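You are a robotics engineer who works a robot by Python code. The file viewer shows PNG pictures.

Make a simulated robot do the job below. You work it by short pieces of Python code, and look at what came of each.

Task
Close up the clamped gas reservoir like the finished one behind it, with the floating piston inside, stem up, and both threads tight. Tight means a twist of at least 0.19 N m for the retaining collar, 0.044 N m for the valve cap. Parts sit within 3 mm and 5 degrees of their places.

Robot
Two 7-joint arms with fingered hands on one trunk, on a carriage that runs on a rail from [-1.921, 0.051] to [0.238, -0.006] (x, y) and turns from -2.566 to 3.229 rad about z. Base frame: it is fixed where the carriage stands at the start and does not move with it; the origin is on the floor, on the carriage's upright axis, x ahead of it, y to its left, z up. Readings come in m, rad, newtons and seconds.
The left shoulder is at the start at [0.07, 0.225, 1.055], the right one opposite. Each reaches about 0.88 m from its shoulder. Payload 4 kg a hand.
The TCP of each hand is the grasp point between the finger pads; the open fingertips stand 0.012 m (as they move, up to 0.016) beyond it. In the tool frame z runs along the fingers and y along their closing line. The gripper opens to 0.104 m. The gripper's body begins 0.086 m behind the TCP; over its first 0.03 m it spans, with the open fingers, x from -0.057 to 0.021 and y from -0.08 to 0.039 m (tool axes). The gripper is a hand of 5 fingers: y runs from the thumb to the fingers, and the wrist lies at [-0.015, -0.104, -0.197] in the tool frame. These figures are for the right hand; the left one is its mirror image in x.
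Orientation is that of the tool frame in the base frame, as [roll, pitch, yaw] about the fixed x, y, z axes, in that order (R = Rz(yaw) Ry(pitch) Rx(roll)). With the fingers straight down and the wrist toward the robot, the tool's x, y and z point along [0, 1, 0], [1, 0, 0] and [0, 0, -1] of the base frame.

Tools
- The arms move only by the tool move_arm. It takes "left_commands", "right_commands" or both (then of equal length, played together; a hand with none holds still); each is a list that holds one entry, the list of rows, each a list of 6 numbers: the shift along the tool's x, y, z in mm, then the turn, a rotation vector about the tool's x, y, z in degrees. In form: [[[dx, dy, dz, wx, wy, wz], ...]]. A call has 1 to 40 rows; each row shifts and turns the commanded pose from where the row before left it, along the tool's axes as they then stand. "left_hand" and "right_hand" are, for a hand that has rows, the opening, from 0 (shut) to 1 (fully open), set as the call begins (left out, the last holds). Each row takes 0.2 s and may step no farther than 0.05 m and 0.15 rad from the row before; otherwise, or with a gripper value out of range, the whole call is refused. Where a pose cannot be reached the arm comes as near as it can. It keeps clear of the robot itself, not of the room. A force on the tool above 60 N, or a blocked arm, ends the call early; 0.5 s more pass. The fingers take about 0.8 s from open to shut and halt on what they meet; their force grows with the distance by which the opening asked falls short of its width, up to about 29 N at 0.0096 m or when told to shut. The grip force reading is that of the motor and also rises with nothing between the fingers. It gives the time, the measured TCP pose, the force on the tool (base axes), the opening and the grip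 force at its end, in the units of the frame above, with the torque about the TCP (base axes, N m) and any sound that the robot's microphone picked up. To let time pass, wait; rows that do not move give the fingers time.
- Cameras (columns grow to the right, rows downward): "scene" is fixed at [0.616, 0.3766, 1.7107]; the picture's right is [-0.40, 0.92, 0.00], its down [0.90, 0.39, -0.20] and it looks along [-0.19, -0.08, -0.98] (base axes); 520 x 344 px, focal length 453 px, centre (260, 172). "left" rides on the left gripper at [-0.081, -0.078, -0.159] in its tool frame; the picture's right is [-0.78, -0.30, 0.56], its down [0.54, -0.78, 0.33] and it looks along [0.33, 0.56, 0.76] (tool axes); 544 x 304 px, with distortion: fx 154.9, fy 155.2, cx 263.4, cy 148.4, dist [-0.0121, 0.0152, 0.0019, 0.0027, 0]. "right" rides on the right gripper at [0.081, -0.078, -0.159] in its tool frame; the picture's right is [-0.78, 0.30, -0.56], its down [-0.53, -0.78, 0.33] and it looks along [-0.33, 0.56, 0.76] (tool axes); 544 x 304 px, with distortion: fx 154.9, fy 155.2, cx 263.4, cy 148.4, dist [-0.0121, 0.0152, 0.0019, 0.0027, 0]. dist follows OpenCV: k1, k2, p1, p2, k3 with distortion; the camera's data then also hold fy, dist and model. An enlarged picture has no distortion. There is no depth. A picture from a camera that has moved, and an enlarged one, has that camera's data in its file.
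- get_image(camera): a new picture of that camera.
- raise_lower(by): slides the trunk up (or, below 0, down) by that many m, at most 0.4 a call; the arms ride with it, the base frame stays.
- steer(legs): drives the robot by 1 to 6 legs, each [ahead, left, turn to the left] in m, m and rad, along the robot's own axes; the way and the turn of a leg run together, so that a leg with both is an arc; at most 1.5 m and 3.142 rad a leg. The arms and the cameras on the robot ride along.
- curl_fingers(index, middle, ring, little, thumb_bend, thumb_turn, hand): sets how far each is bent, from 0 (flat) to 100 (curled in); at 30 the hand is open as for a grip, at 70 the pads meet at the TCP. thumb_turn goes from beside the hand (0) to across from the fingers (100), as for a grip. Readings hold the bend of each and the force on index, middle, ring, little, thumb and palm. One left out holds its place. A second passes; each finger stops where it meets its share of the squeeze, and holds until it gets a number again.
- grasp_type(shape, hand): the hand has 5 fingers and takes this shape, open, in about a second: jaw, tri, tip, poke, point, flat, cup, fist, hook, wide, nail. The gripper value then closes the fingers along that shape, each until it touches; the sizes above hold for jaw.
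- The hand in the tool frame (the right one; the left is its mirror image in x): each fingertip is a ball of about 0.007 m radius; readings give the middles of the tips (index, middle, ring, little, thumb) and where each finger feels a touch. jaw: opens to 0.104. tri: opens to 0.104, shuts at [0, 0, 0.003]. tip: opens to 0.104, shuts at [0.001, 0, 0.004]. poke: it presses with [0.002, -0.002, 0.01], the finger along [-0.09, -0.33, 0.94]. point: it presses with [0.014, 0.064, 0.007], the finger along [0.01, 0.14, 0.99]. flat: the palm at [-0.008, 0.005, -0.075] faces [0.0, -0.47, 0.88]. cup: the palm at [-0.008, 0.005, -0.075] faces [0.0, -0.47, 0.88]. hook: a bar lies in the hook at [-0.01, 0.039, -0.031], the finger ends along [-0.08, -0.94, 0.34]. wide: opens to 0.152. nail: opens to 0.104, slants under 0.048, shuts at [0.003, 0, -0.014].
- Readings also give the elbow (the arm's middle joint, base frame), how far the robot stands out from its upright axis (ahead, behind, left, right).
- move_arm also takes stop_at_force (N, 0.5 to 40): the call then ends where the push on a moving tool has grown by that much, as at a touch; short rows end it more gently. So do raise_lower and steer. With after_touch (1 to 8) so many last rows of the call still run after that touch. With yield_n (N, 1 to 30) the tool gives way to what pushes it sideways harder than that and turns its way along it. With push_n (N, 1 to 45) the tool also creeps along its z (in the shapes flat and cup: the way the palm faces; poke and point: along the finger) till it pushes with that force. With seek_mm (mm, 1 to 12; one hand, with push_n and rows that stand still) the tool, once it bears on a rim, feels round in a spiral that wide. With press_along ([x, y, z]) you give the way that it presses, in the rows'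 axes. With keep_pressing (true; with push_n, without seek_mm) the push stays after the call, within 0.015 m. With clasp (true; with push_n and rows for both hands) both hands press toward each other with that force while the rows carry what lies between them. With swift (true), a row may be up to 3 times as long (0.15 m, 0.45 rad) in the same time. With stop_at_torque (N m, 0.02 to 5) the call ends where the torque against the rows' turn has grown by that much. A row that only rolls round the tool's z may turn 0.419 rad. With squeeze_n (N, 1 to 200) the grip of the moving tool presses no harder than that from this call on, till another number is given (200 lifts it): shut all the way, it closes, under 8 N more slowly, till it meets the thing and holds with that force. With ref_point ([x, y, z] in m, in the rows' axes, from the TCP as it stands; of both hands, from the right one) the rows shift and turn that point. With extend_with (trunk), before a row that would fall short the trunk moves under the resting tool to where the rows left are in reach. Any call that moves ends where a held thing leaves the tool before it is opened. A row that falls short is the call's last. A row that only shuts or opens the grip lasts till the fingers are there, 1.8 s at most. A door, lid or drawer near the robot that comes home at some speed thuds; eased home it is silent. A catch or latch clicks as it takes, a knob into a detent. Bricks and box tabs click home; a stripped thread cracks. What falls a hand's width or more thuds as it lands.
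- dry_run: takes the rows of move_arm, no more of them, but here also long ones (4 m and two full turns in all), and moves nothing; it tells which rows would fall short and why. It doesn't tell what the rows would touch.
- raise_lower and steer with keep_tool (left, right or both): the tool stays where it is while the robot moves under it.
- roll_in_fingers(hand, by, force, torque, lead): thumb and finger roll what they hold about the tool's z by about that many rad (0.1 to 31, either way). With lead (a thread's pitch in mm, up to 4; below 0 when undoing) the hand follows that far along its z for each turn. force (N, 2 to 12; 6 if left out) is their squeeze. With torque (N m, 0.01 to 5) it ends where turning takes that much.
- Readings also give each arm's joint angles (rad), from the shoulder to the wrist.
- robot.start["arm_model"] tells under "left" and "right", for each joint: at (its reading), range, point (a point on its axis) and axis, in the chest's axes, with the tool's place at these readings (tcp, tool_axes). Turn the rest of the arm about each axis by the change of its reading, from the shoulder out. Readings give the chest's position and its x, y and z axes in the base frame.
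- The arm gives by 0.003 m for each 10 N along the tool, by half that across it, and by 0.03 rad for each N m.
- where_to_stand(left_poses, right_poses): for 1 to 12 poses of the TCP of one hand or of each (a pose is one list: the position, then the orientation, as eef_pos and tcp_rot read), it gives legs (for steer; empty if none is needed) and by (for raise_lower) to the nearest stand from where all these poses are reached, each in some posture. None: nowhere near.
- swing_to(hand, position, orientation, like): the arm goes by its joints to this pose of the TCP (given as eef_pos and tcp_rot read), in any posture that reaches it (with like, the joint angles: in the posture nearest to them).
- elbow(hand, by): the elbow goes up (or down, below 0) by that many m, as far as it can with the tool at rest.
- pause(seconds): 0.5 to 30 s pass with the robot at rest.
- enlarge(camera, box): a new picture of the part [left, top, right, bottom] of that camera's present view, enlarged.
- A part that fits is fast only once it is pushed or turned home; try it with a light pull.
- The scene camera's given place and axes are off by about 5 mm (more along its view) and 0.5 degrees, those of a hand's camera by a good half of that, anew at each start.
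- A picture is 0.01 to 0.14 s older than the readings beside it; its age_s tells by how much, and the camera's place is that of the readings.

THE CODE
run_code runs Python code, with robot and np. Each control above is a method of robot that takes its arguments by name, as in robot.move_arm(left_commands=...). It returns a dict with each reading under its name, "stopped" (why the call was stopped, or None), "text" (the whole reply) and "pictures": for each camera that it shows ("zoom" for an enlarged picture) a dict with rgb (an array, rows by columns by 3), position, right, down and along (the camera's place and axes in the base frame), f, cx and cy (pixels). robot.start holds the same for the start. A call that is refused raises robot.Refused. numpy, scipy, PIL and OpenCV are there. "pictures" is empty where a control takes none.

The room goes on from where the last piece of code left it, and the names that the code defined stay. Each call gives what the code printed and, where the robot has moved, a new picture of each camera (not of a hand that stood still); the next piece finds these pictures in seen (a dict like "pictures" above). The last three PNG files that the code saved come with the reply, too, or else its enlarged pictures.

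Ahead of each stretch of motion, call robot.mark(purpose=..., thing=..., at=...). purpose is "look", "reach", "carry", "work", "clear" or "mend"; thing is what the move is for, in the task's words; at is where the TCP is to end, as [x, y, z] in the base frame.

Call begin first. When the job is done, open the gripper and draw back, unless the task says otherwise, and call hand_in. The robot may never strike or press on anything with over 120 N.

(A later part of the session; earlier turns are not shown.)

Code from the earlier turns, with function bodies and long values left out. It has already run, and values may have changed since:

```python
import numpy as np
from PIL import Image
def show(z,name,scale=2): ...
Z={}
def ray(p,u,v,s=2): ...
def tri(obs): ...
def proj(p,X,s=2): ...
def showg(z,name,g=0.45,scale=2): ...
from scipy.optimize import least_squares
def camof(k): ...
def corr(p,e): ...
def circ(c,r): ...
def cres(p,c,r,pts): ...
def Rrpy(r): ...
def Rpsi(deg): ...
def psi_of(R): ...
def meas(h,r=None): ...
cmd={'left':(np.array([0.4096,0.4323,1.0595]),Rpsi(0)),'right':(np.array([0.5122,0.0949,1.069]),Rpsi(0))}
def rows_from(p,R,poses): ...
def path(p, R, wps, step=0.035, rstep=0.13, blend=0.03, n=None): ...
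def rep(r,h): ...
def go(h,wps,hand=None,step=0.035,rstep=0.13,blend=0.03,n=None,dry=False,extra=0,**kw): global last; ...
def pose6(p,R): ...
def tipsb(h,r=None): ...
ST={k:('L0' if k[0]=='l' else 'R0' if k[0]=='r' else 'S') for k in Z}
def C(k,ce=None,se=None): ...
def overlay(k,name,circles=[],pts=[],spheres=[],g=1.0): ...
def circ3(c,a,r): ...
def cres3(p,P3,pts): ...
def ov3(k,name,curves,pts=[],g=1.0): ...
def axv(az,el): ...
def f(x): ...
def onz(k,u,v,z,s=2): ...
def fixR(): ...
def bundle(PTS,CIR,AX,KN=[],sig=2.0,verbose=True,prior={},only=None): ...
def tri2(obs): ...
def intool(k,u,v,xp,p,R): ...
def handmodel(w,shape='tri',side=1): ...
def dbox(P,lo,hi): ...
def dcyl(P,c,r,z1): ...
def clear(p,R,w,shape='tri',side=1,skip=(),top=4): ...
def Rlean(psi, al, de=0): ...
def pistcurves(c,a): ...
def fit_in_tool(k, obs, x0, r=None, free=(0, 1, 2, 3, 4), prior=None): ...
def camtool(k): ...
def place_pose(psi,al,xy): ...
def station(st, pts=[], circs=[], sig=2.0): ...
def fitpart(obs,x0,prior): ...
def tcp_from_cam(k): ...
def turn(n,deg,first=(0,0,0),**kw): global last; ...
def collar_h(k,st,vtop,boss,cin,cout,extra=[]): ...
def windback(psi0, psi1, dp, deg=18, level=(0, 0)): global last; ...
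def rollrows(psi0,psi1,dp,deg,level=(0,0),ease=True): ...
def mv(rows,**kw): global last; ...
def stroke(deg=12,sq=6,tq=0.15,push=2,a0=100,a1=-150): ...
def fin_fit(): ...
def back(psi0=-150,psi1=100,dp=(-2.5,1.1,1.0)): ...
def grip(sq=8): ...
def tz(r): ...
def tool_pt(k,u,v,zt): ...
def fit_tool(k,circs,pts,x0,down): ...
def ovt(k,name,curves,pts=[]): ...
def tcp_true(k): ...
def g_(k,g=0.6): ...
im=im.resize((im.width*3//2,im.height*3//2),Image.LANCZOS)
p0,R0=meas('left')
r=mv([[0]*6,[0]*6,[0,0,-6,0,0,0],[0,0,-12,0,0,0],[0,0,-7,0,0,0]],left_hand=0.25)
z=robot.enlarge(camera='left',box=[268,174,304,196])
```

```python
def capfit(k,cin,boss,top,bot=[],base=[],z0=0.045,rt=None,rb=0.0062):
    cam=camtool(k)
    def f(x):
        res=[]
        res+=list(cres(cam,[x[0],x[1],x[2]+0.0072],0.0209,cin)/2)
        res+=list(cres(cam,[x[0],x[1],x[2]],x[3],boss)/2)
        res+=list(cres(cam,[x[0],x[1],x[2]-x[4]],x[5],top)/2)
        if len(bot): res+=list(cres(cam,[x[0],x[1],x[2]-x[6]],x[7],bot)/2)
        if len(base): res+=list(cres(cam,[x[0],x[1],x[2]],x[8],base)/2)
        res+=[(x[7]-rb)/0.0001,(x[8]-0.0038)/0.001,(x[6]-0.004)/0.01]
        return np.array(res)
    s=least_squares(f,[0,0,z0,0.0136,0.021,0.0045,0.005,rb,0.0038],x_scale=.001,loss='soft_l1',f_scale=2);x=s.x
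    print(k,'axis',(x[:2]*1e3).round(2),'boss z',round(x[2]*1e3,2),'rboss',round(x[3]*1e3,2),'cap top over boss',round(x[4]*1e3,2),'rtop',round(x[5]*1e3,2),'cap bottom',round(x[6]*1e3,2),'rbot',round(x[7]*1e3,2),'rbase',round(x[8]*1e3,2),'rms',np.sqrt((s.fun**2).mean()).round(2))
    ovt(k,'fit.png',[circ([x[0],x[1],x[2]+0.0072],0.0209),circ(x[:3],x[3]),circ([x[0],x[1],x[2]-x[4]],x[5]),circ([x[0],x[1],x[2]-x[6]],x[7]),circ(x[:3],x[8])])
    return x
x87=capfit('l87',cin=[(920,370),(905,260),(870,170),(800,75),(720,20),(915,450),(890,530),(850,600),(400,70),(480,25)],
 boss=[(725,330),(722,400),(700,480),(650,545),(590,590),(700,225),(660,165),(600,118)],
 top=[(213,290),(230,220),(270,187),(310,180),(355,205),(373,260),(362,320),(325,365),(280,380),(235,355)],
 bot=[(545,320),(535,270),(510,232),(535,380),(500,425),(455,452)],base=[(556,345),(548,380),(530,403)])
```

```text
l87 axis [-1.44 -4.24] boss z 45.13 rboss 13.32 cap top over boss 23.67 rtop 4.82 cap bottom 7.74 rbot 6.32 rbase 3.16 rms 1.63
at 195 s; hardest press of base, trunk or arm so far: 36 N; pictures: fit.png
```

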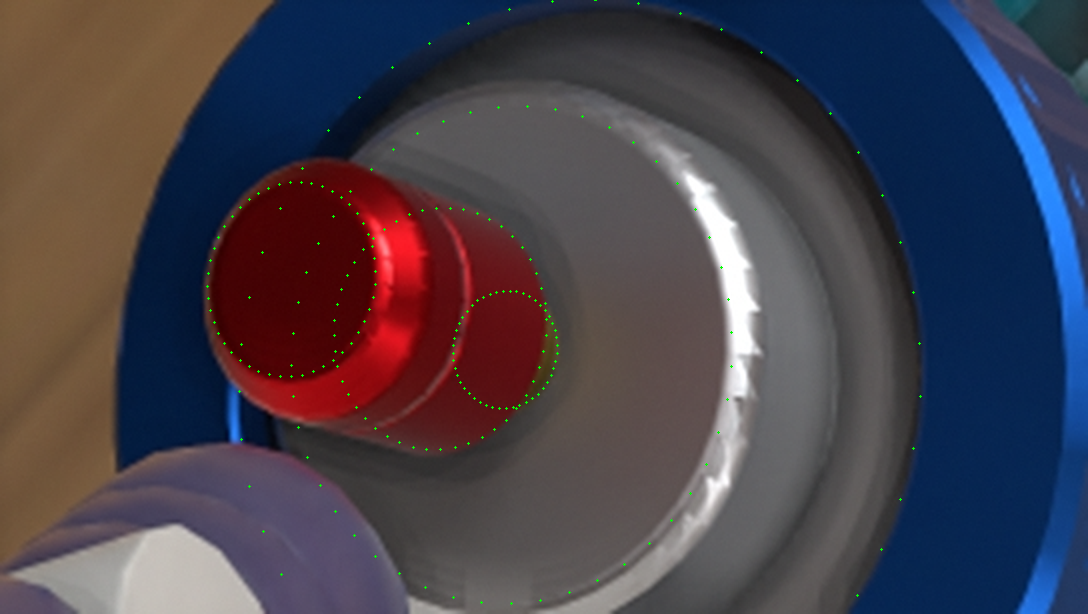

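```python
for k in ['l78','l76']:
    im=Image.fromarray(g_(k));im=im.resize((im.width*2,im.height*2),Image.LANCZOS);im.save(k+'_v.png')
```

```text
at 195 s; hardest press of base, trunk or arm so far: 36 N; pictures: l78_v.png, l76_v.png
```

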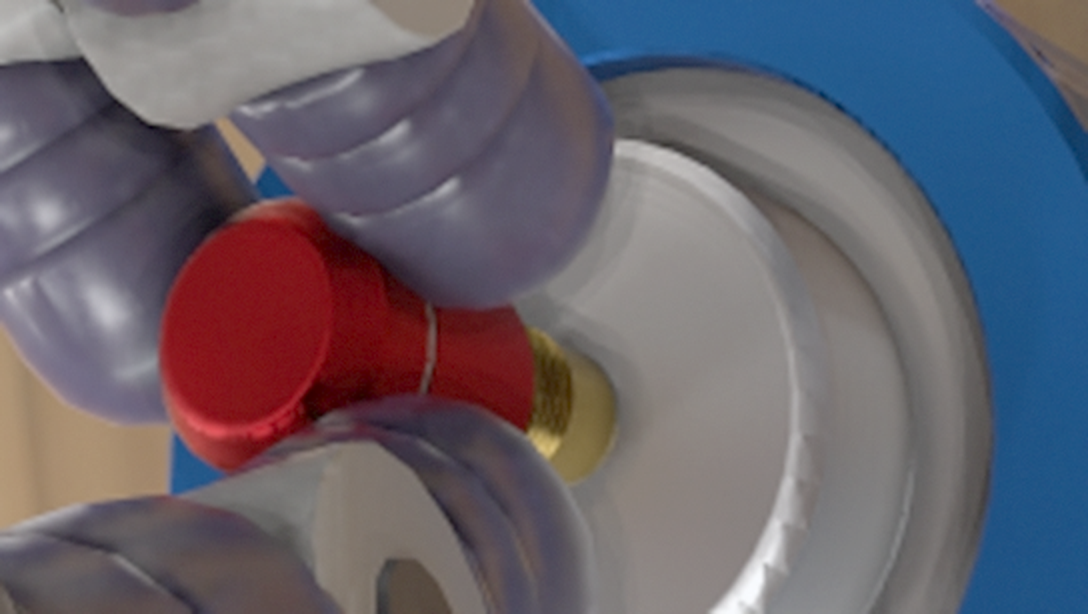

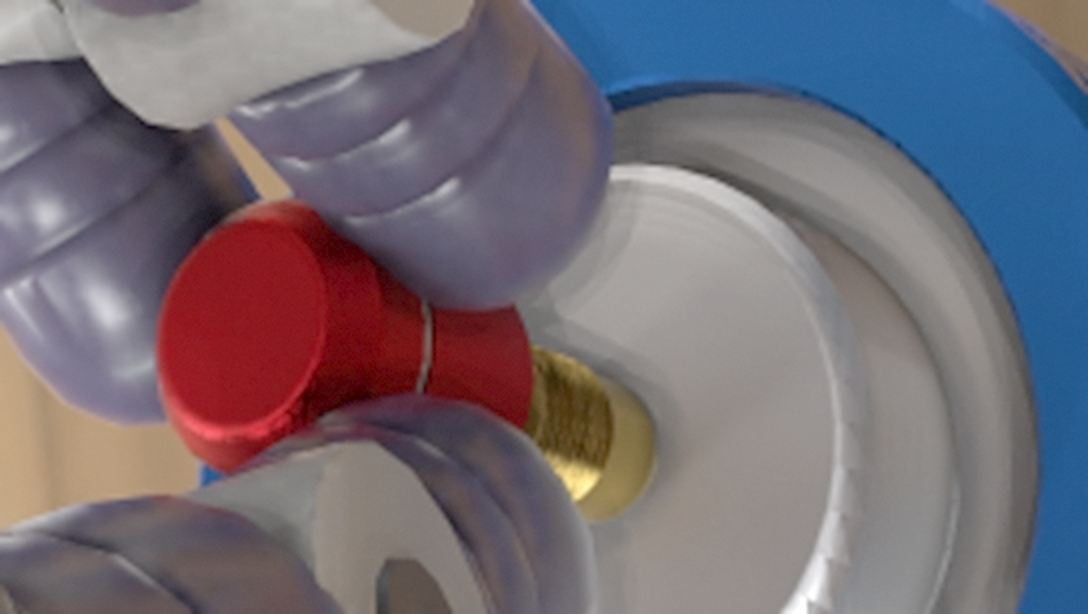

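```python
D={'l78':dict(cin=[(995,440),(988,330),(955,240),(900,160),(830,100),(740,60),(660,55),(985,530),(968,600)],boss=[(792,410),(785,320),(755,250),(710,200),(650,168),(780,490),(755,555),(715,605)],base=[(616,410),(608,378),(605,455),(580,481)]),
 'l76':dict(cin=[(1039,470),(1030,360),(1000,270),(950,190),(880,128),(790,88),(700,80),(1033,550),(1022,605)],boss=[(836,440),(828,350),(800,280),(750,222),(690,190),(825,520),(800,580)],base=[(655,445),(648,412),(643,492),(612,517)]),
 'l87':dict(cin=[(920,370),(905,260),(870,170),(800,75),(720,20),(915,450),(890,530),(850,600),(400,70),(480,25)],boss=[(725,330),(722,400),(700,480),(650,545),(590,590),(700,225),(660,165),(600,118)],base=[(556,345),(548,380),(530,403)]),
 'l84':dict(cin=[(970,460),(962,350),(930,260),(880,180),(810,115),(720,74),(640,68),(963,550),(950,605)],boss=[(755,430),(748,340),(720,268),(675,215),(745,510),(720,575)],base=[(571,425),(562,395)])}
ks=list(D)
def f(x):
    res=[]
    for i,k in enumerate(ks):
        a=x[3+4*i:7+4*i];cam=camtool(k)
        res+=list(cres(cam,[a[0],a[1],a[2]+a[3]],x[0],D[k]['cin'])/2)
        res+=list(cres(cam,a[:3],x[1],D[k]['boss'])/2)
        res+=list(cres(cam,a[:3],x[2],D[k]['base'])/2)
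    res+=[(x[0]-0.0209)/0.0001]
    return np.array(res)
s=least_squares(f,[0.0209,0.0136,0.0038]+[0,0,0.028,0.0072,0,0,0.031,0.0072,0,0,0.045,0.0072,0,0,0.022,0.0072],x_scale=.001,loss='soft_l1',f_scale=2)
print((s.x[:3]*1e3).round(2),np.sqrt((s.fun**2).mean()))
for i,k in enumerate(ks): print(k,(s.x[3+4*i:7+4*i]*1e3).round(2))
```

```text
[20.9  13.8   3.78] 1.3125740093085287
l78 [ 0.08 -1.55 25.59  8.49]
l76 [-1.83 -4.39 24.51  8.29]
l87 [-1.2  -4.2  44.14  8.84]
l84 [-0.74 -4.6  17.59  8.95]
at 195 s; hardest press of base, trunk or arm so far: 36 N; pictures: none, as the robot has not moved
```

```python
robot.mark(purpose='reach',thing='valve cap',at=[0.52,0.4375,0.897])
r=robot.grasp_type(shape='tip',hand='left');last=r;print(r['left_fingertips'],r['left_ft_force'],r.get('heard'))
r=mv([[-0.3,-0.8,3,0,0,0],[-0.3,-0.8,7,0,0,0],[-0.1,-0.5,8,0,0,0],[0,0,5,0,0,0],[0,0,2,0,0,0]],left_hand=0.2)
print(r['left_fingertips'])
z=robot.enlarge(camera='left',box=[235,150,315,205]); Z['l88']=showg(z,'l88.png',g=0.7); ST['l88']=r
z=robot.enlarge(camera='left',box=[258,168,294,190]); Z['l89']=showg(z,'l89.png',g=0.6); ST['l89']=r
```

```text
[[-0.0019, 0.0581, 0.0029], [0.0092, -0.0036, -0.0444], [0.0246, -0.0064, -0.0547], [0.0368, -0.007, -0.0623], [-0.0002, -0.0586, 0.0017]] [0.1, 0.1, 0.5] None
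t 197.7 stopped None left pos [0.5193 0.436  0.8985] psi -20.4 z [ 0.004  0.003 -1.   ] cmd-meas [0. 0. 0.]
  F [-0.5, 0.0, 0.1] T [0.01, 0.02, -0.02] open 0.0242 grip 0.0 ff [0.0, 0.1, 0.0, 0.1, 0.1, 0.0] q [-0.843, 0.698, 0.635, 2.089, 1.223, -0.942, -0.543]
   left joints allow a turn about the tool's z of : [3.142, -2.618]
   hardest press of base, trunk or arm so far : 36 N
   stops so far : 2
  elbow [0.1077, 0.4459, 1.1231]
[[-0.0006, 0.0148, 0.0036], [0.0091, -0.0038, -0.0471], [0.0254, -0.0068, -0.0563], [0.0368, -0.007, -0.0623], [0.0, -0.0219, 0.0028]]
at 198 s; hardest press of base, trunk or arm so far: 36 N; pictures: scene, left, l88.png, l89.png
```

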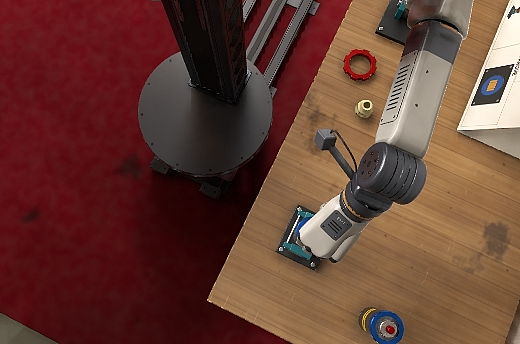

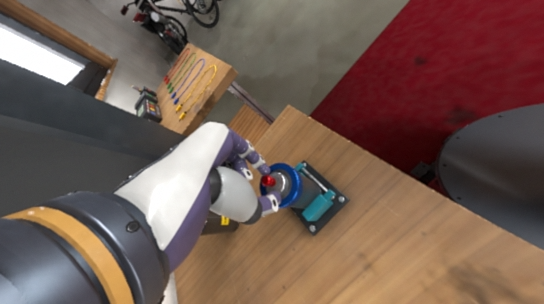

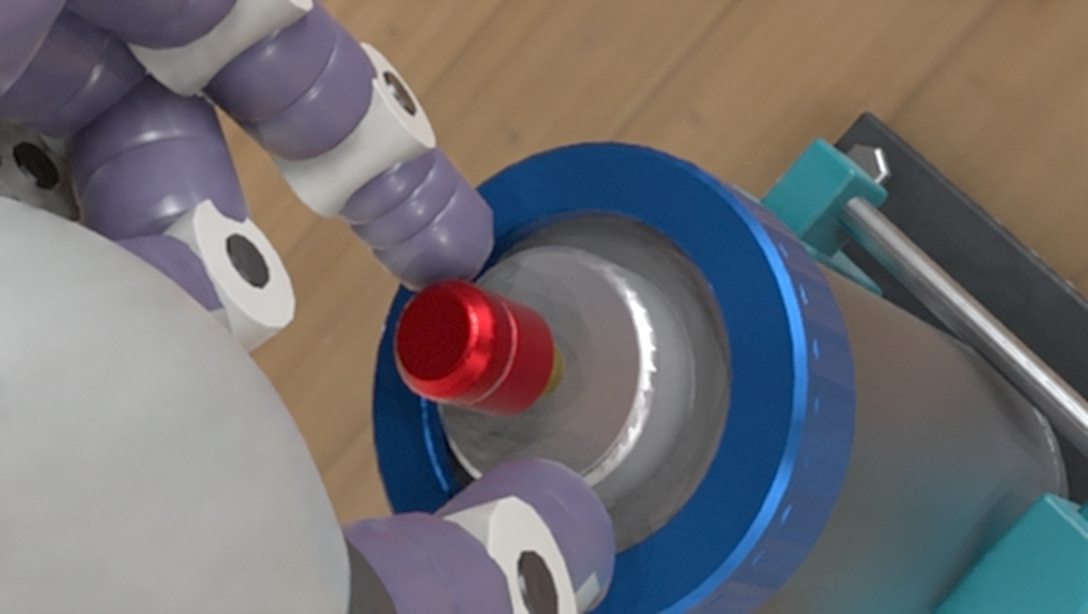

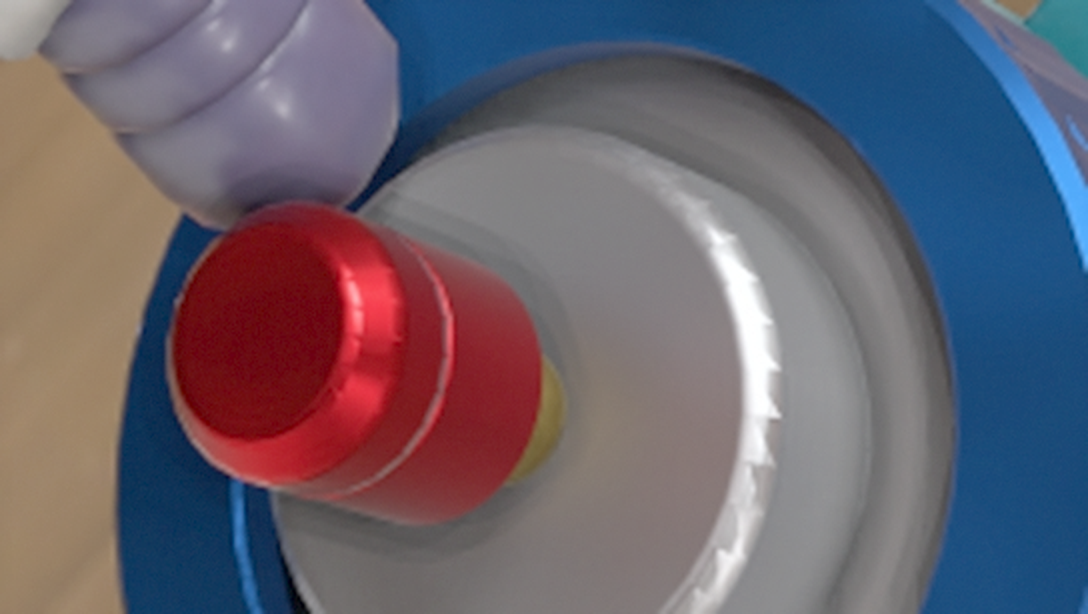

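```python
print([k for k in z.keys()][:12]); print(z.get('left_fingertips'), z.get('left_opening'))
print(ST['l85']['left_fingertips'],ST['l85']['left_opening'])
for k,v in ST.items():
    if isinstance(v,dict) and v.get('left_shape')=='tip': print(k,v['clock'],v['left_opening'],v['left_fingertips'][0],v['left_fingertips'][4],v.get('left_touch'))
```

```text
['stopped', 'text', '13.09 times; it has an f, cx and cy of its own', 'pictures']
None None
[[-0.0093, 0.019, 0.0038], [0.0079, 0.0205, 0.0042], [0.0246, -0.0064, -0.0547], [0.0368, -0.007, -0.0623], [0.0, -0.0217, 0.0025]] 0.0264
l88 197.7 0.0242 [-0.0006, 0.0148, 0.0036] [0.0, -0.0219, 0.0028] None
l89 197.7 0.0242 [-0.0006, 0.0148, 0.0036] [0.0, -0.0219, 0.0028] None
at 198 s; hardest press of base, trunk or arm so far: 36 N; pictures: none, as the robot has not moved
```

```python
robot.mark(purpose='work',thing='valve cap',at=[0.521,0.436,0.897])
r=mv([[0.6,1.9,0.8,0,0,0],[0]*6,[0]*6,[0]*6,[0]*6],left_hand=0.0,squeeze_n=6)
print(r['left_fingertips'],r.get('left_touch'))
z=robot.enlarge(camera='left',box=[258,168,294,190]); Z['l90']=showg(z,'l90.png',g=0.6); ST['l90']=r
```

```text
t 199.2 stopped None left pos [0.5213 0.437  0.8962] psi -20.4 z [ 0.002  0.004 -1.   ] cmd-meas [0. 0. 0.]
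  F [-1.6, 1.1, -0.3] T [-0.01, -0.03, 0.04] open 0.0158 grip 6.0 ff [2.3, 0.0, 0.0, 0.1, 4.2, 0.0] q [-0.838, 0.702, 0.63, 2.082, 1.223, -0.941, -0.543]
   left_mean force : [-1.0, 0.37, -0.1]
   left_touch : [[-0.0011, 0.0056, 0.0027], None, None, None, [-0.0014, -0.0071, 0.0019]]
   right_mean force : [-0.02, 0.04, 0.0]
   left joints allow a turn about the tool's z of : [3.142, -2.618]
   hardest press of base, trunk or arm so far : 36 N
   stops so far : 2
  elbow [0.1123, 0.4456, 1.1231]
[[-0.001, 0.0122, 0.0028], [0.0082, -0.0026, -0.0535], [0.025, -0.0075, -0.0612], [0.0353, -0.0082, -0.0668], [0.0001, -0.0129, 0.0017]] [[-0.0011, 0.0056, 0.0027], None, None, None, [-0.0014, -0.0071, 0.0019]]
at 199 s; hardest press of base, trunk or arm so far: 36 N; pictures: scene, left, l90.png
```

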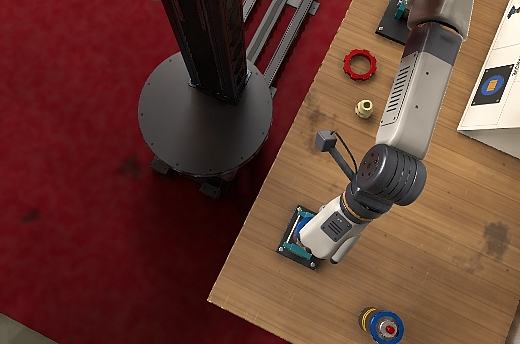

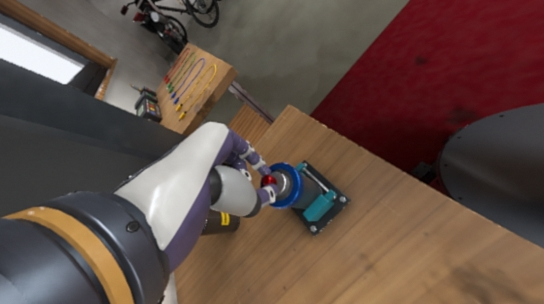

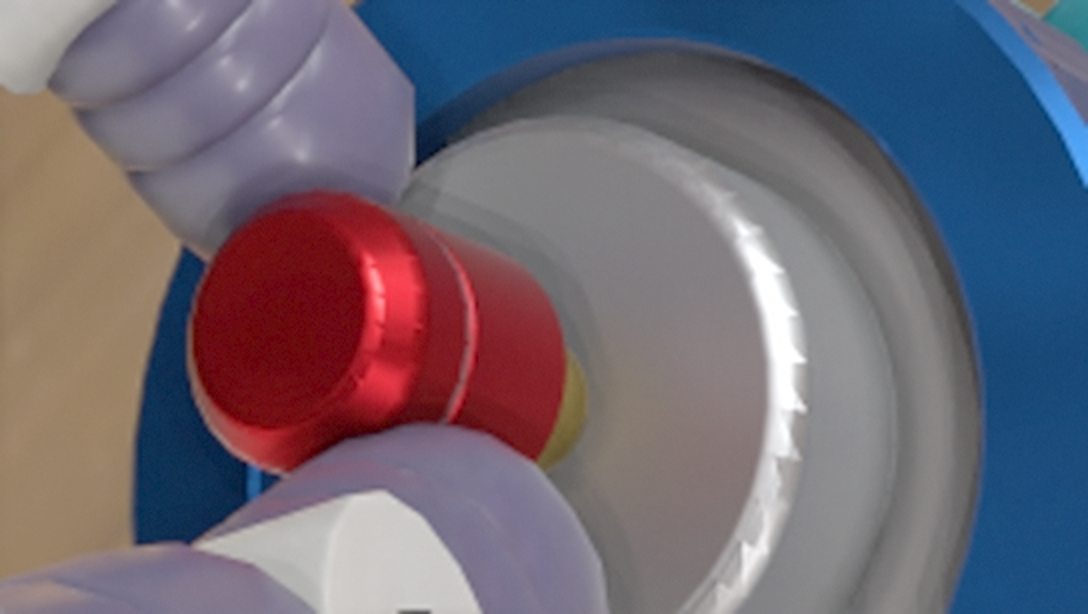

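```python
robot.mark(purpose='work',thing='valve cap',at=[0.521,0.437,0.8954])
r=robot.roll_in_fingers(hand='left',by=6.3,force=7,torque=0.06,lead=0.8);last=r;cmd['left']=meas('left');rep(r,'left');print(r['text'][:600])
print(r['left_fingertips'])
z=robot.enlarge(camera='left',box=[258,168,294,190]); Z['l91']=showg(z,'l91.png',g=0.6); ST['l91']=r
```

```text
t 219.7 stopped None left pos [0.5214 0.4376 0.8963] psi -20.4 z [ 0.004  0.003 -1.   ] cmd-meas [0. 0. 0.]
  F [0.1, -0.1, 0.3] T [0.02, 0.02, 0.01] open 0.0236 grip 0.0 ff [0.1, 0.0, 0.0, 0.0, 0.1, 0.0] q [-0.836, 0.702, 0.628, 2.08, 1.222, -0.939, -0.545]
   hardest press of base, trunk or arm so far : 36 N
   stops so far : 2
   fingers rolled : 6.248
   strokes : 10
clock: 219.7
left_eef_pos: [0.5214, 0.4376, 0.8963]
left_tcp_rot: [3.139, -0.004, 1.214]
left_ft_force: [0.1, -0.1, 0.3]
left_wrist_torque: [0.02, 0.02, 0.01]
left_opening: 0.0236
left_grasp_force: 0.0
left_shape: tip
left_bend: [63.0, 92.0, 94.0, 95.0, 61.0, 100.0]
left_finger forces: [0.1, 0.0, 0.0, 0.0, 0.1, 0.0]
left_fingertips: [[-0.0007, 0.0174, 0.003], [0.0087, -0.0026, -0.0459], [0.025, -0.0068, -0.0545], [0.0367, -0.0075, -0.0603], [0.0007, -0.0163, 0.0017]]
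left_joint angles: [-0.836, 0.702, 0.628, 2.08, 1.222, -0.939, -0.545]
left_elbow: [0.1137, 0.4482, 1.1218]
right_eef_pos: [0.72
[[-0.0007, 0.0174, 0.003], [0.0087, -0.0026, -0.0459], [0.025, -0.0068, -0.0545], [0.0367, -0.0075, -0.0603], [0.0007, -0.0163, 0.0017]]
at 220 s; hardest press of base, trunk or arm so far: 36 N; pictures: scene, left, l91.png
```

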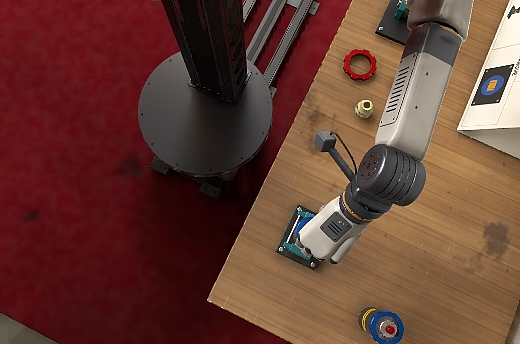

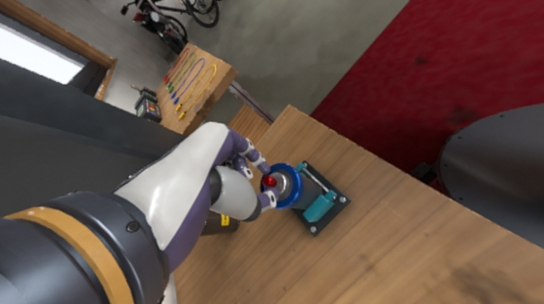

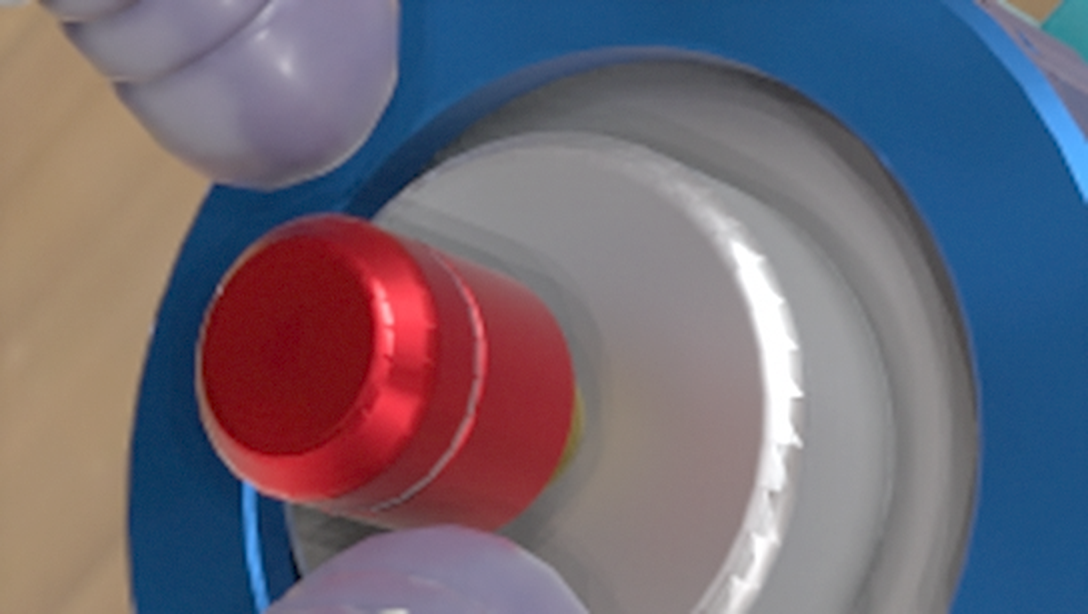

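```python
robot.mark(purpose='work',thing='valve cap',at=[0.521,0.437,0.8935])
r=robot.roll_in_fingers(hand='left',by=18,force=7,torque=0.06,lead=0.9);last=r;cmd['left']=meas('left');rep(r,'left');print(r['text'][-700:])
print(r['left_fingertips'])
z=robot.enlarge(camera='left',box=[258,168,294,190]); Z['l92']=showg(z,'l92.png',g=0.6); ST['l92']=r
```

```text
t 281.5 stopped None left pos [0.5189 0.4358 0.8963] psi -120.4 z [ 0.006 -0.003 -1.   ] cmd-meas [0. 0. 0.]
  F [-0.3, -0.2, -0.6] T [0.01, -0.01, 0.02] open 0.0214 grip 0.2 ff [0.0, 0.0, 0.0, 0.1, 0.1, 0.0] q [-0.257, 1.119, 0.049, 1.677, 1.684, -1.698, -2.039]
   left_mean force : [-1.01, 0.56, -0.09]
   right_mean force : [-0.02, -0.12, 0.05]
   hardest press of base, trunk or arm so far : 36 N
   stops so far : 2
   fingers rolled : 17.994
   strokes : 26
[30.0, 30.0, 30.0, 30.0, 30.0, 97.0]
right_finger forces: [0.0, 0.0, 0.0, 0.0, 0.1, 0.0]
right_fingertips: [[0.0058, 0.0579, 0.0035], [-0.0115, 0.0586, 0.0048], [-0.028, 0.0597, 0.0002], [-0.0424, 0.0566, -0.0193], [-0.0003, -0.0588, 0.0024]]
right_joint angles: [1.698, -0.03, -1.052, 1.538, 0.972, -2.011, 1.288]
right_elbow: [0.6201, -0.2031, 1.3566]
trunk travel left (down, up): [-0.797, 0.143]
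robot x, y, heading: [0.2168, -0.0089, -0.005]
stands out: [0.588, 2.361, 0.599, 0.288]
chest position: [0.2175, -0.0052, 1.3029]
chest axes: [[1.0, -0.0014, 0.0], [0.0014, 1.0, 0.0], [0.0, 0.0, 1.0]]
hardest press of base, trunk or arm so far: 36 N
stops so far: 2
fingers rolled: 17.994
strokes: 26
[[-0.0008, 0.0169, 0.004], [0.0089, -0.0045, -0.0485], [0.025, -0.0065, -0.0558], [0.036, -0.007, -0.0627], [0.0002, -0.0171, 0.0034]]
at 281 s; hardest press of base, trunk or arm so far: 36 N; pictures: scene, left, l92.png
```

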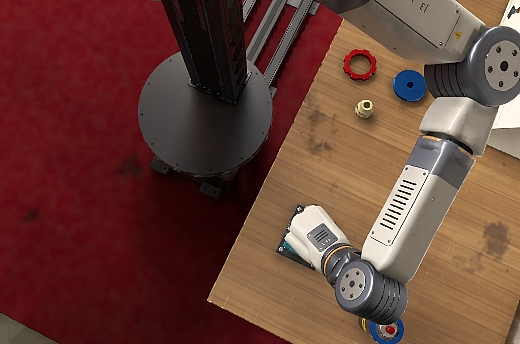

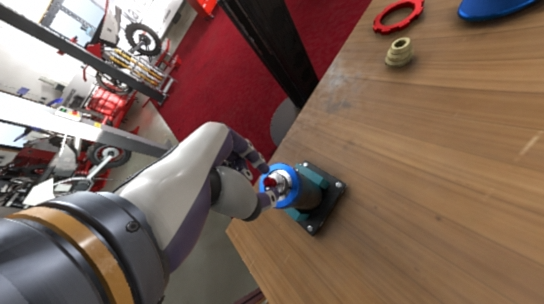

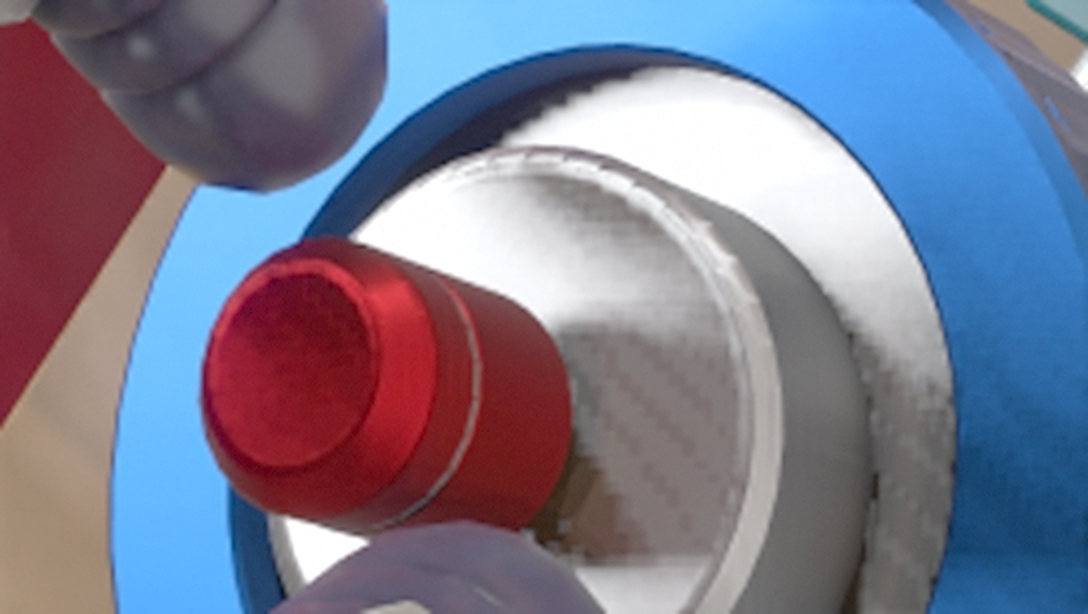

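```python
print(r['text'])
print([k for k in r.keys()])
z=robot.enlarge(camera='left',box=[258,171,294,193]); Z['l93']=show(z,'l93.png'); ST['l93']=r
```

```text
clock: 281.5
left_eef_pos: [0.5189, 0.4358, 0.8963]
left_tcp_rot: [-3.141, -0.007, -0.53]
left_ft_force: [-0.3, -0.2, -0.6]
left_mean force: [-1.01, 0.56, -0.09]
left_wrist_torque: [0.01, -0.01, 0.02]
left_opening: 0.0214
left_grasp_force: 0.2
left_shape: tip
left_bend: [62.0, 93.0, 95.0, 96.0, 62.0, 100.0]
left_finger forces: [0.0, 0.0, 0.0, 0.1, 0.1, 0.0]
left_fingertips: [[-0.0008, 0.0169, 0.004], [0.0089, -0.0045, -0.0485], [0.025, -0.0065, -0.0558], [0.036, -0.007, -0.0627], [0.0002, -0.0171, 0.0034]]
left_joint angles: [-0.257, 1.119, 0.049, 1.677, 1.684, -1.698, -2.039]
left_elbow: [0.2703, 0.5233, 1.1526]
right_eef_pos: [0.7299, 0.0888, 1.3173]
right_tcp_rot: [3.141, 0.001, 1.57]
right_ft_force: [0.7, 0.2, 0.6]
right_mean force: [-0.02, -0.12, 0.05]
right_wrist_torque: [0.0, -0.01, -0.01]
right_opening: 0.1037
right_grasp_force: 0.1
right_shape: jaw
right_bend: [30.0, 30.0, 30.0, 30.0, 30.0, 97.0]
right_finger forces: [0.0, 0.0, 0.0, 0.0, 0.1, 0.0]
right_fingertips: [[0.0058, 0.0579, 0.0035], [-0.0115, 0.0586, 0.0048], [-0.028, 0.0597, 0.0002], [-0.0424, 0.0566, -0.0193], [-0.0003, -0.0588, 0.0024]]
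right_joint angles: [1.698, -0.03, -1.052, 1.538, 0.972, -2.011, 1.288]
right_elbow: [0.6201, -0.2031, 1.3566]
trunk travel left (down, up): [-0.797, 0.143]
robot x, y, heading: [0.2168, -0.0089, -0.005]
stands out: [0.588, 2.361, 0.599, 0.288]
chest position: [0.2175, -0.0052, 1.3029]
chest axes: [[1.0, -0.0014, 0.0], [0.0014, 1.0, 0.0], [0.0, 0.0, 1.0]]
hardest press of base, trunk or arm so far: 36 N
stops so far: 2
fingers rolled: 17.994
strokes: 26
['stopped', 'text', 'clock', 'left_eef_pos', 'left_tcp_rot', 'left_ft_force', 'left_mean force', 'left_wrist_torque', 'left_opening', 'left_grasp_force', 'left_shape', 'left_bend', 'left_finger forces', 'left_fingertips', 'left_joint angles', 'left_elbow', 'right_eef_pos', 'right_tcp_rot', 'right_ft_force', 'right_mean force', 'right_wrist_torque', 'right_opening', 'right_grasp_force', 'right_shape', 'right_bend', 'right_finger forces', 'right_fingertips', 'right_joint angles', 'right_elbow', 'trunk travel left (down, up)', 'robot x, y, heading', 'stands out', 'chest position', 'chest axes', 'hardest press of base, trunk or arm so far', 'stops so far', 'fingers rolled', 'strokes', 'pictures']
at 281 s; hardest press of base, trunk or arm so far: 36 N; pictures: l93.png
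```

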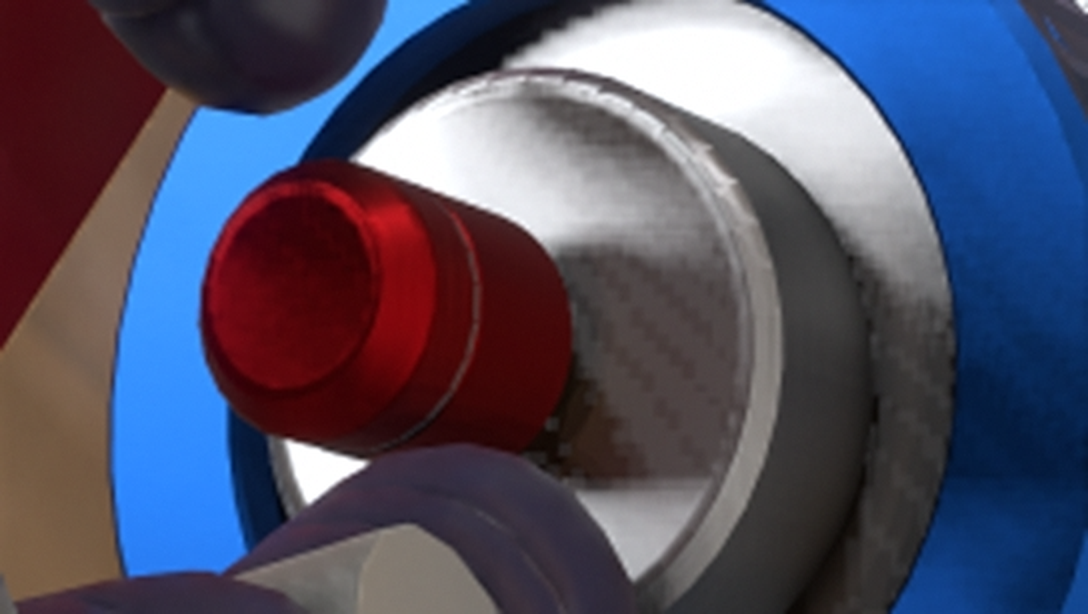

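```python
def capfit2(k,cin,boss,top,bot,z0=0.02):
    cam=camtool(k)
    def f(x):
        res=[]
        if len(cin): res+=list(cres(cam,[x[0],x[1],x[2]+x[8]],0.0209,cin)/2)
        res+=list(cres(cam,[x[0],x[1],x[2]],x[3],boss)/2)
        res+=list(cres(cam,[x[0],x[1],x[2]-x[4]],x[5],top)/2)
        res+=list(cres(cam,[x[0],x[1],x[2]-x[6]],x[7],bot)/2)
        res+=[(x[7]-0.0063)/0.00005,(x[3]-0.0138)/0.00005,(x[8]-0.0085)/0.003]
        return np.array(res)
    s=least_squares(f,[0,0,z0,0.0138,0.021,0.0048,0.005,0.0063,0.0085],x_scale=.001,loss='soft_l1',f_scale=2);x=s.x
    print(k,'axis',(x[:2]*1e3).round(2),'boss z',round(x[2]*1e3,2),'boss over collar',round(x[8]*1e3,2),'cap top over boss',round(x[4]*1e3,2),'rtop',round(x[5]*1e3,2),'cap bottom',round(x[6]*1e3,2),'rms',np.sqrt((s.fun**2).mean()).round(2))
    ovt(k,'fit_'+k+'.png',[circ([x[0],x[1],x[2]+x[8]],0.0209),circ(x[:3],x[3]),circ([x[0],x[1],x[2]-x[4]],x[5]),circ([x[0],x[1],x[2]-x[6]],x[7])])
    return x
x89=capfit2('l89',cin=[(957,420),(945,300),(905,200),(840,115),(750,58),(650,42),(560,52),(470,90),(948,520),(925,600)],boss=[(745,390),(735,310),(705,240),(660,180),(742,460),(720,540),(680,600)],
 top=[(175,345),(195,275),(240,230),(285,221),(325,255),(343,320),(328,380),(290,425),(245,440),(198,410)],bot=[(541,385),(530,325),(500,280),(532,440),(500,490),(450,521)])
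x91=capfit2('l91',cin=[(982,440),(970,320),(930,215),(865,128),(775,65),(670,46),(580,56),(490,95),(975,530),(955,605)],boss=[(765,410),(755,325),(725,250),(680,190),(762,475),(740,555),(705,605)],
 top=[(204,360),(224,290),(270,244),(315,236),(355,270),(373,335),(358,395),(320,440),(275,455),(228,425)],bot=[(576,400),(565,340),(535,297),(567,452),(535,502)])
x93=capfit2('l93',cin=[(955,380),(945,280),(910,180),(850,90),(780,25),(950,480),(925,570),(228,430),(300,160),(360,80),(420,30)],boss=[(748,340),(735,250),(700,180),(650,130),(580,98),(520,88),(745,420),(725,495),(680,560)],
 top=[(208,295),(230,225),(275,188),(315,181),(360,210),(380,275),(365,335),(325,378),(280,390),(235,360)],bot=[(572,330),(563,280),(535,237),(562,395),(530,445)])
```

```text
l89 axis [-0.41 -2.88] boss z 18.7 boss over collar 8.73 cap top over boss 21.98 rtop 4.76 cap bottom 6.66 rms 1.93
l91 axis [-1.8  -4.41] boss z 17.08 boss over collar 8.94 cap top over boss 20.71 rtop 4.72 cap bottom 5.13 rms 1.76
l93 axis [-0.93 -4.82] boss z 17.31 boss over collar 6.37 cap top over boss 19.6 rtop 4.7 cap bottom 4.56 rms 2.36
at 281 s; hardest press of base, trunk or arm so far: 36 N; pictures: fit_l89.png, fit_l91.png, fit_l93.png
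```

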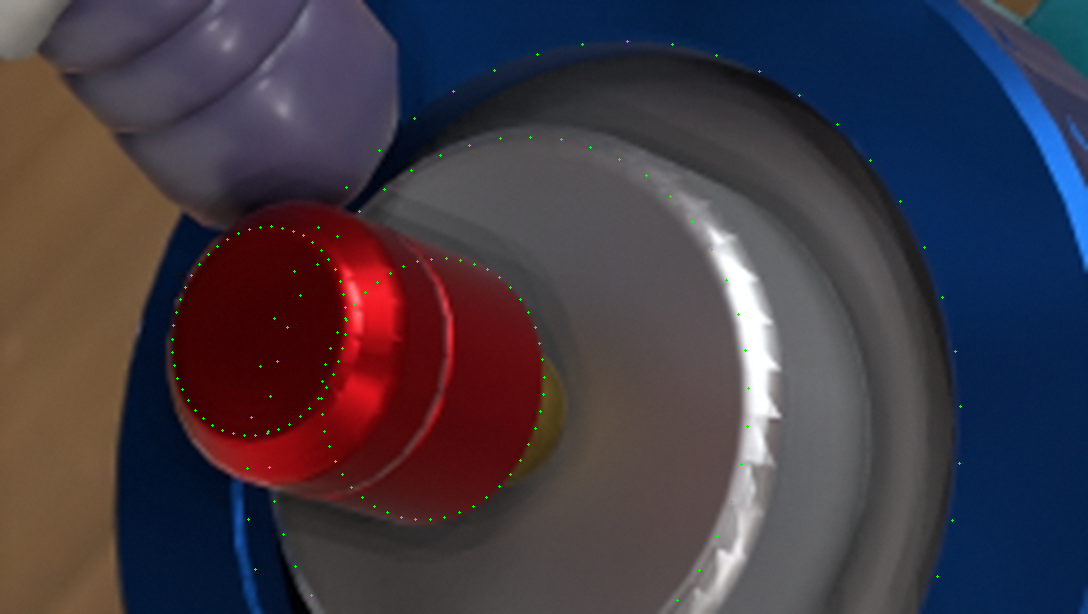

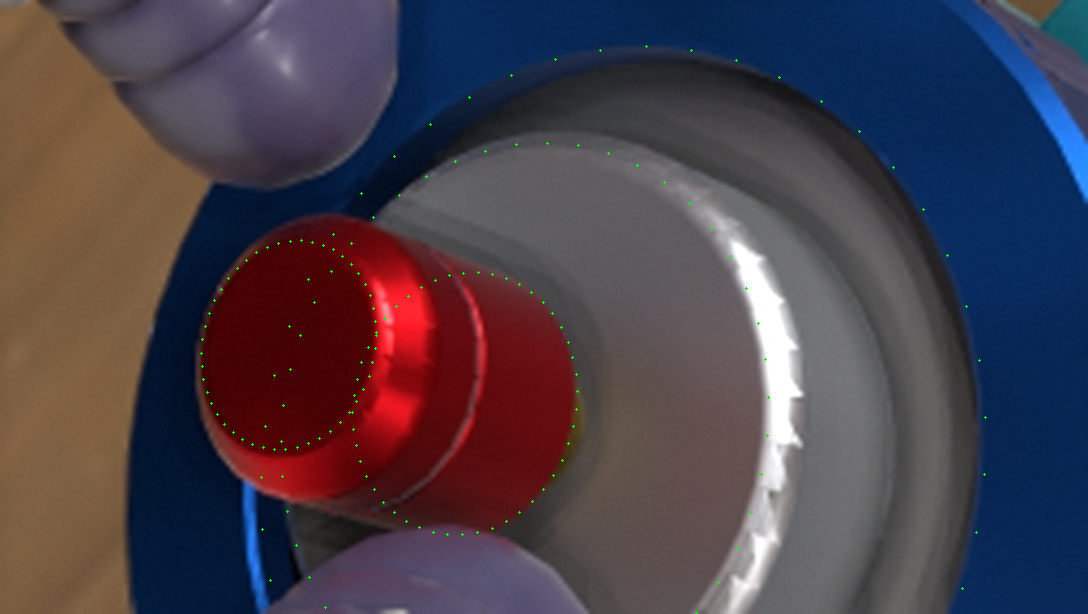

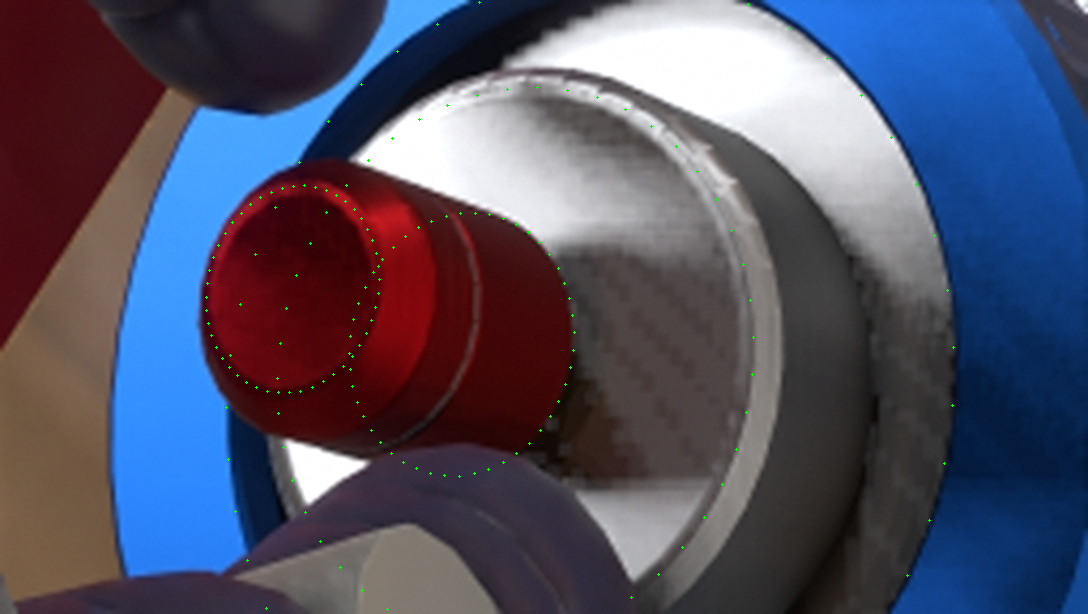

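```python
robot.mark(purpose='mend',thing='end cap',at=[0.519,0.436,0.887])
r=mv([[0,-0.5,3,0,0,0],[0,0,3,0,0,0],[0,0,2,0,0,0],[0,0,1.5,0,0,0],[0,0,1.5,0,0,0]],left_hand=0.0,squeeze_n=3,stop_at_force=8)
print(r['left_fingertips'])
z=robot.enlarge(camera='left',box=[250,165,298,195]); Z['l94']=show(z,'l94.png'); ST['l94']=r
```

```text
t 282.8 stopped None left pos [0.5201 0.4355 0.8882] psi -120.4 z [ 0.005 -0.005 -1.   ] cmd-meas [0. 0. 0.]
  F [-1.7, -0.9, 5.6] T [-0.07, 0.04, 0.0] open 0.0146 grip 2.3 ff [6.4, 0.0, 0.1, 0.0, 2.3, 0.0] q [-0.241, 1.105, 0.028, 1.66, 1.67, -1.693, -2.051]
   left_touch : [[0.0005, 0.0121, 0.0113], None, None, None, [0.0, -0.0081, 0.003]]
   left joints allow a turn about the tool's z of : [1.396, -3.84]
   heard : snap
   hardest press of base, trunk or arm so far : 36 N
   stops so far : 2
  elbow [0.2726, 0.5219, 1.1514]
[[-0.0009, 0.0119, 0.0036], [0.0086, -0.0031, -0.0523], [0.0256, -0.0069, -0.059], [0.0356, -0.0071, -0.0664], [0.0003, -0.0139, 0.003]]
at 283 s; hardest press of base, trunk or arm so far: 36 N; pictures: scene, left, l94.png
```

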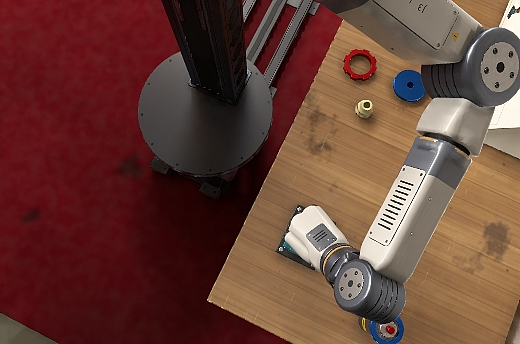

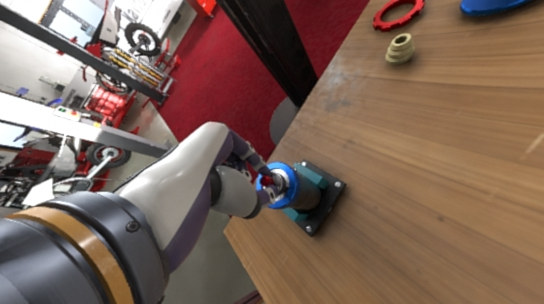

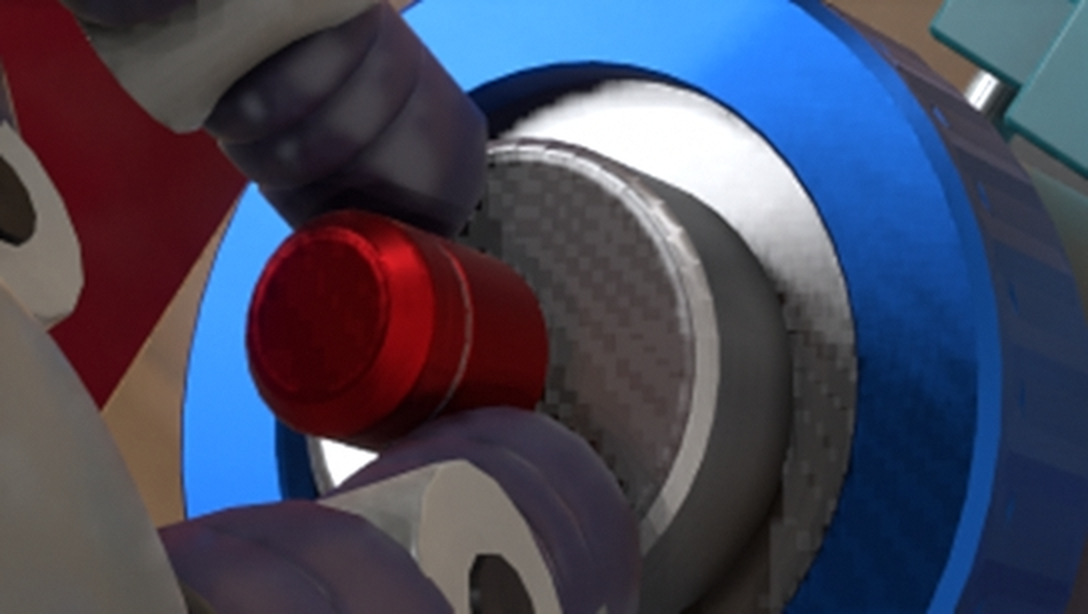

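```python
robot.mark(purpose='reach',thing='valve cap',at=[0.5212,0.4374,0.894])
rows=[[0,0,-3,0,0,0],[0,0.5,-4.3,0,0,-6]]+[[0,0,0,0,0,a] for a in (-18,-23,-23,-20,-10)]
r=mv(rows,left_hand=0.27)
print(r['left_fingertips'])
z=robot.enlarge(camera='left',box=[258,168,294,190]); Z['l95']=showg(z,'l95.png',g=0.6); ST['l95']=r
```

```text
t 284.7 stopped None left pos [0.5192 0.4368 0.8933] psi -20.0 z [ 0.003  0.002 -1.   ] cmd-meas [0. 0. 0.]
  F [-0.2, -0.2, -0.4] T [0.0, 0.0, -0.04] open 0.0309 grip 0.1 ff [0.1, 0.0, 0.0, 0.0, 0.0, 0.0] q [-0.763, 0.607, 0.649, 2.082, 1.189, -1.037, -0.597]
   left joints allow a turn about the tool's z of : [3.142, -2.094]
   hardest press of base, trunk or arm so far : 36 N
   stops so far : 2
  elbow [0.1119, 0.421, 1.0936]
[[0.0002, 0.021, 0.0038], [0.0071, -0.0042, -0.048], [0.0251, -0.007, -0.0557], [0.0364, -0.0081, -0.0614], [0.0009, -0.023, 0.0017]]
at 285 s; hardest press of base, trunk or arm so far: 36 N; pictures: scene, left, l95.png
```

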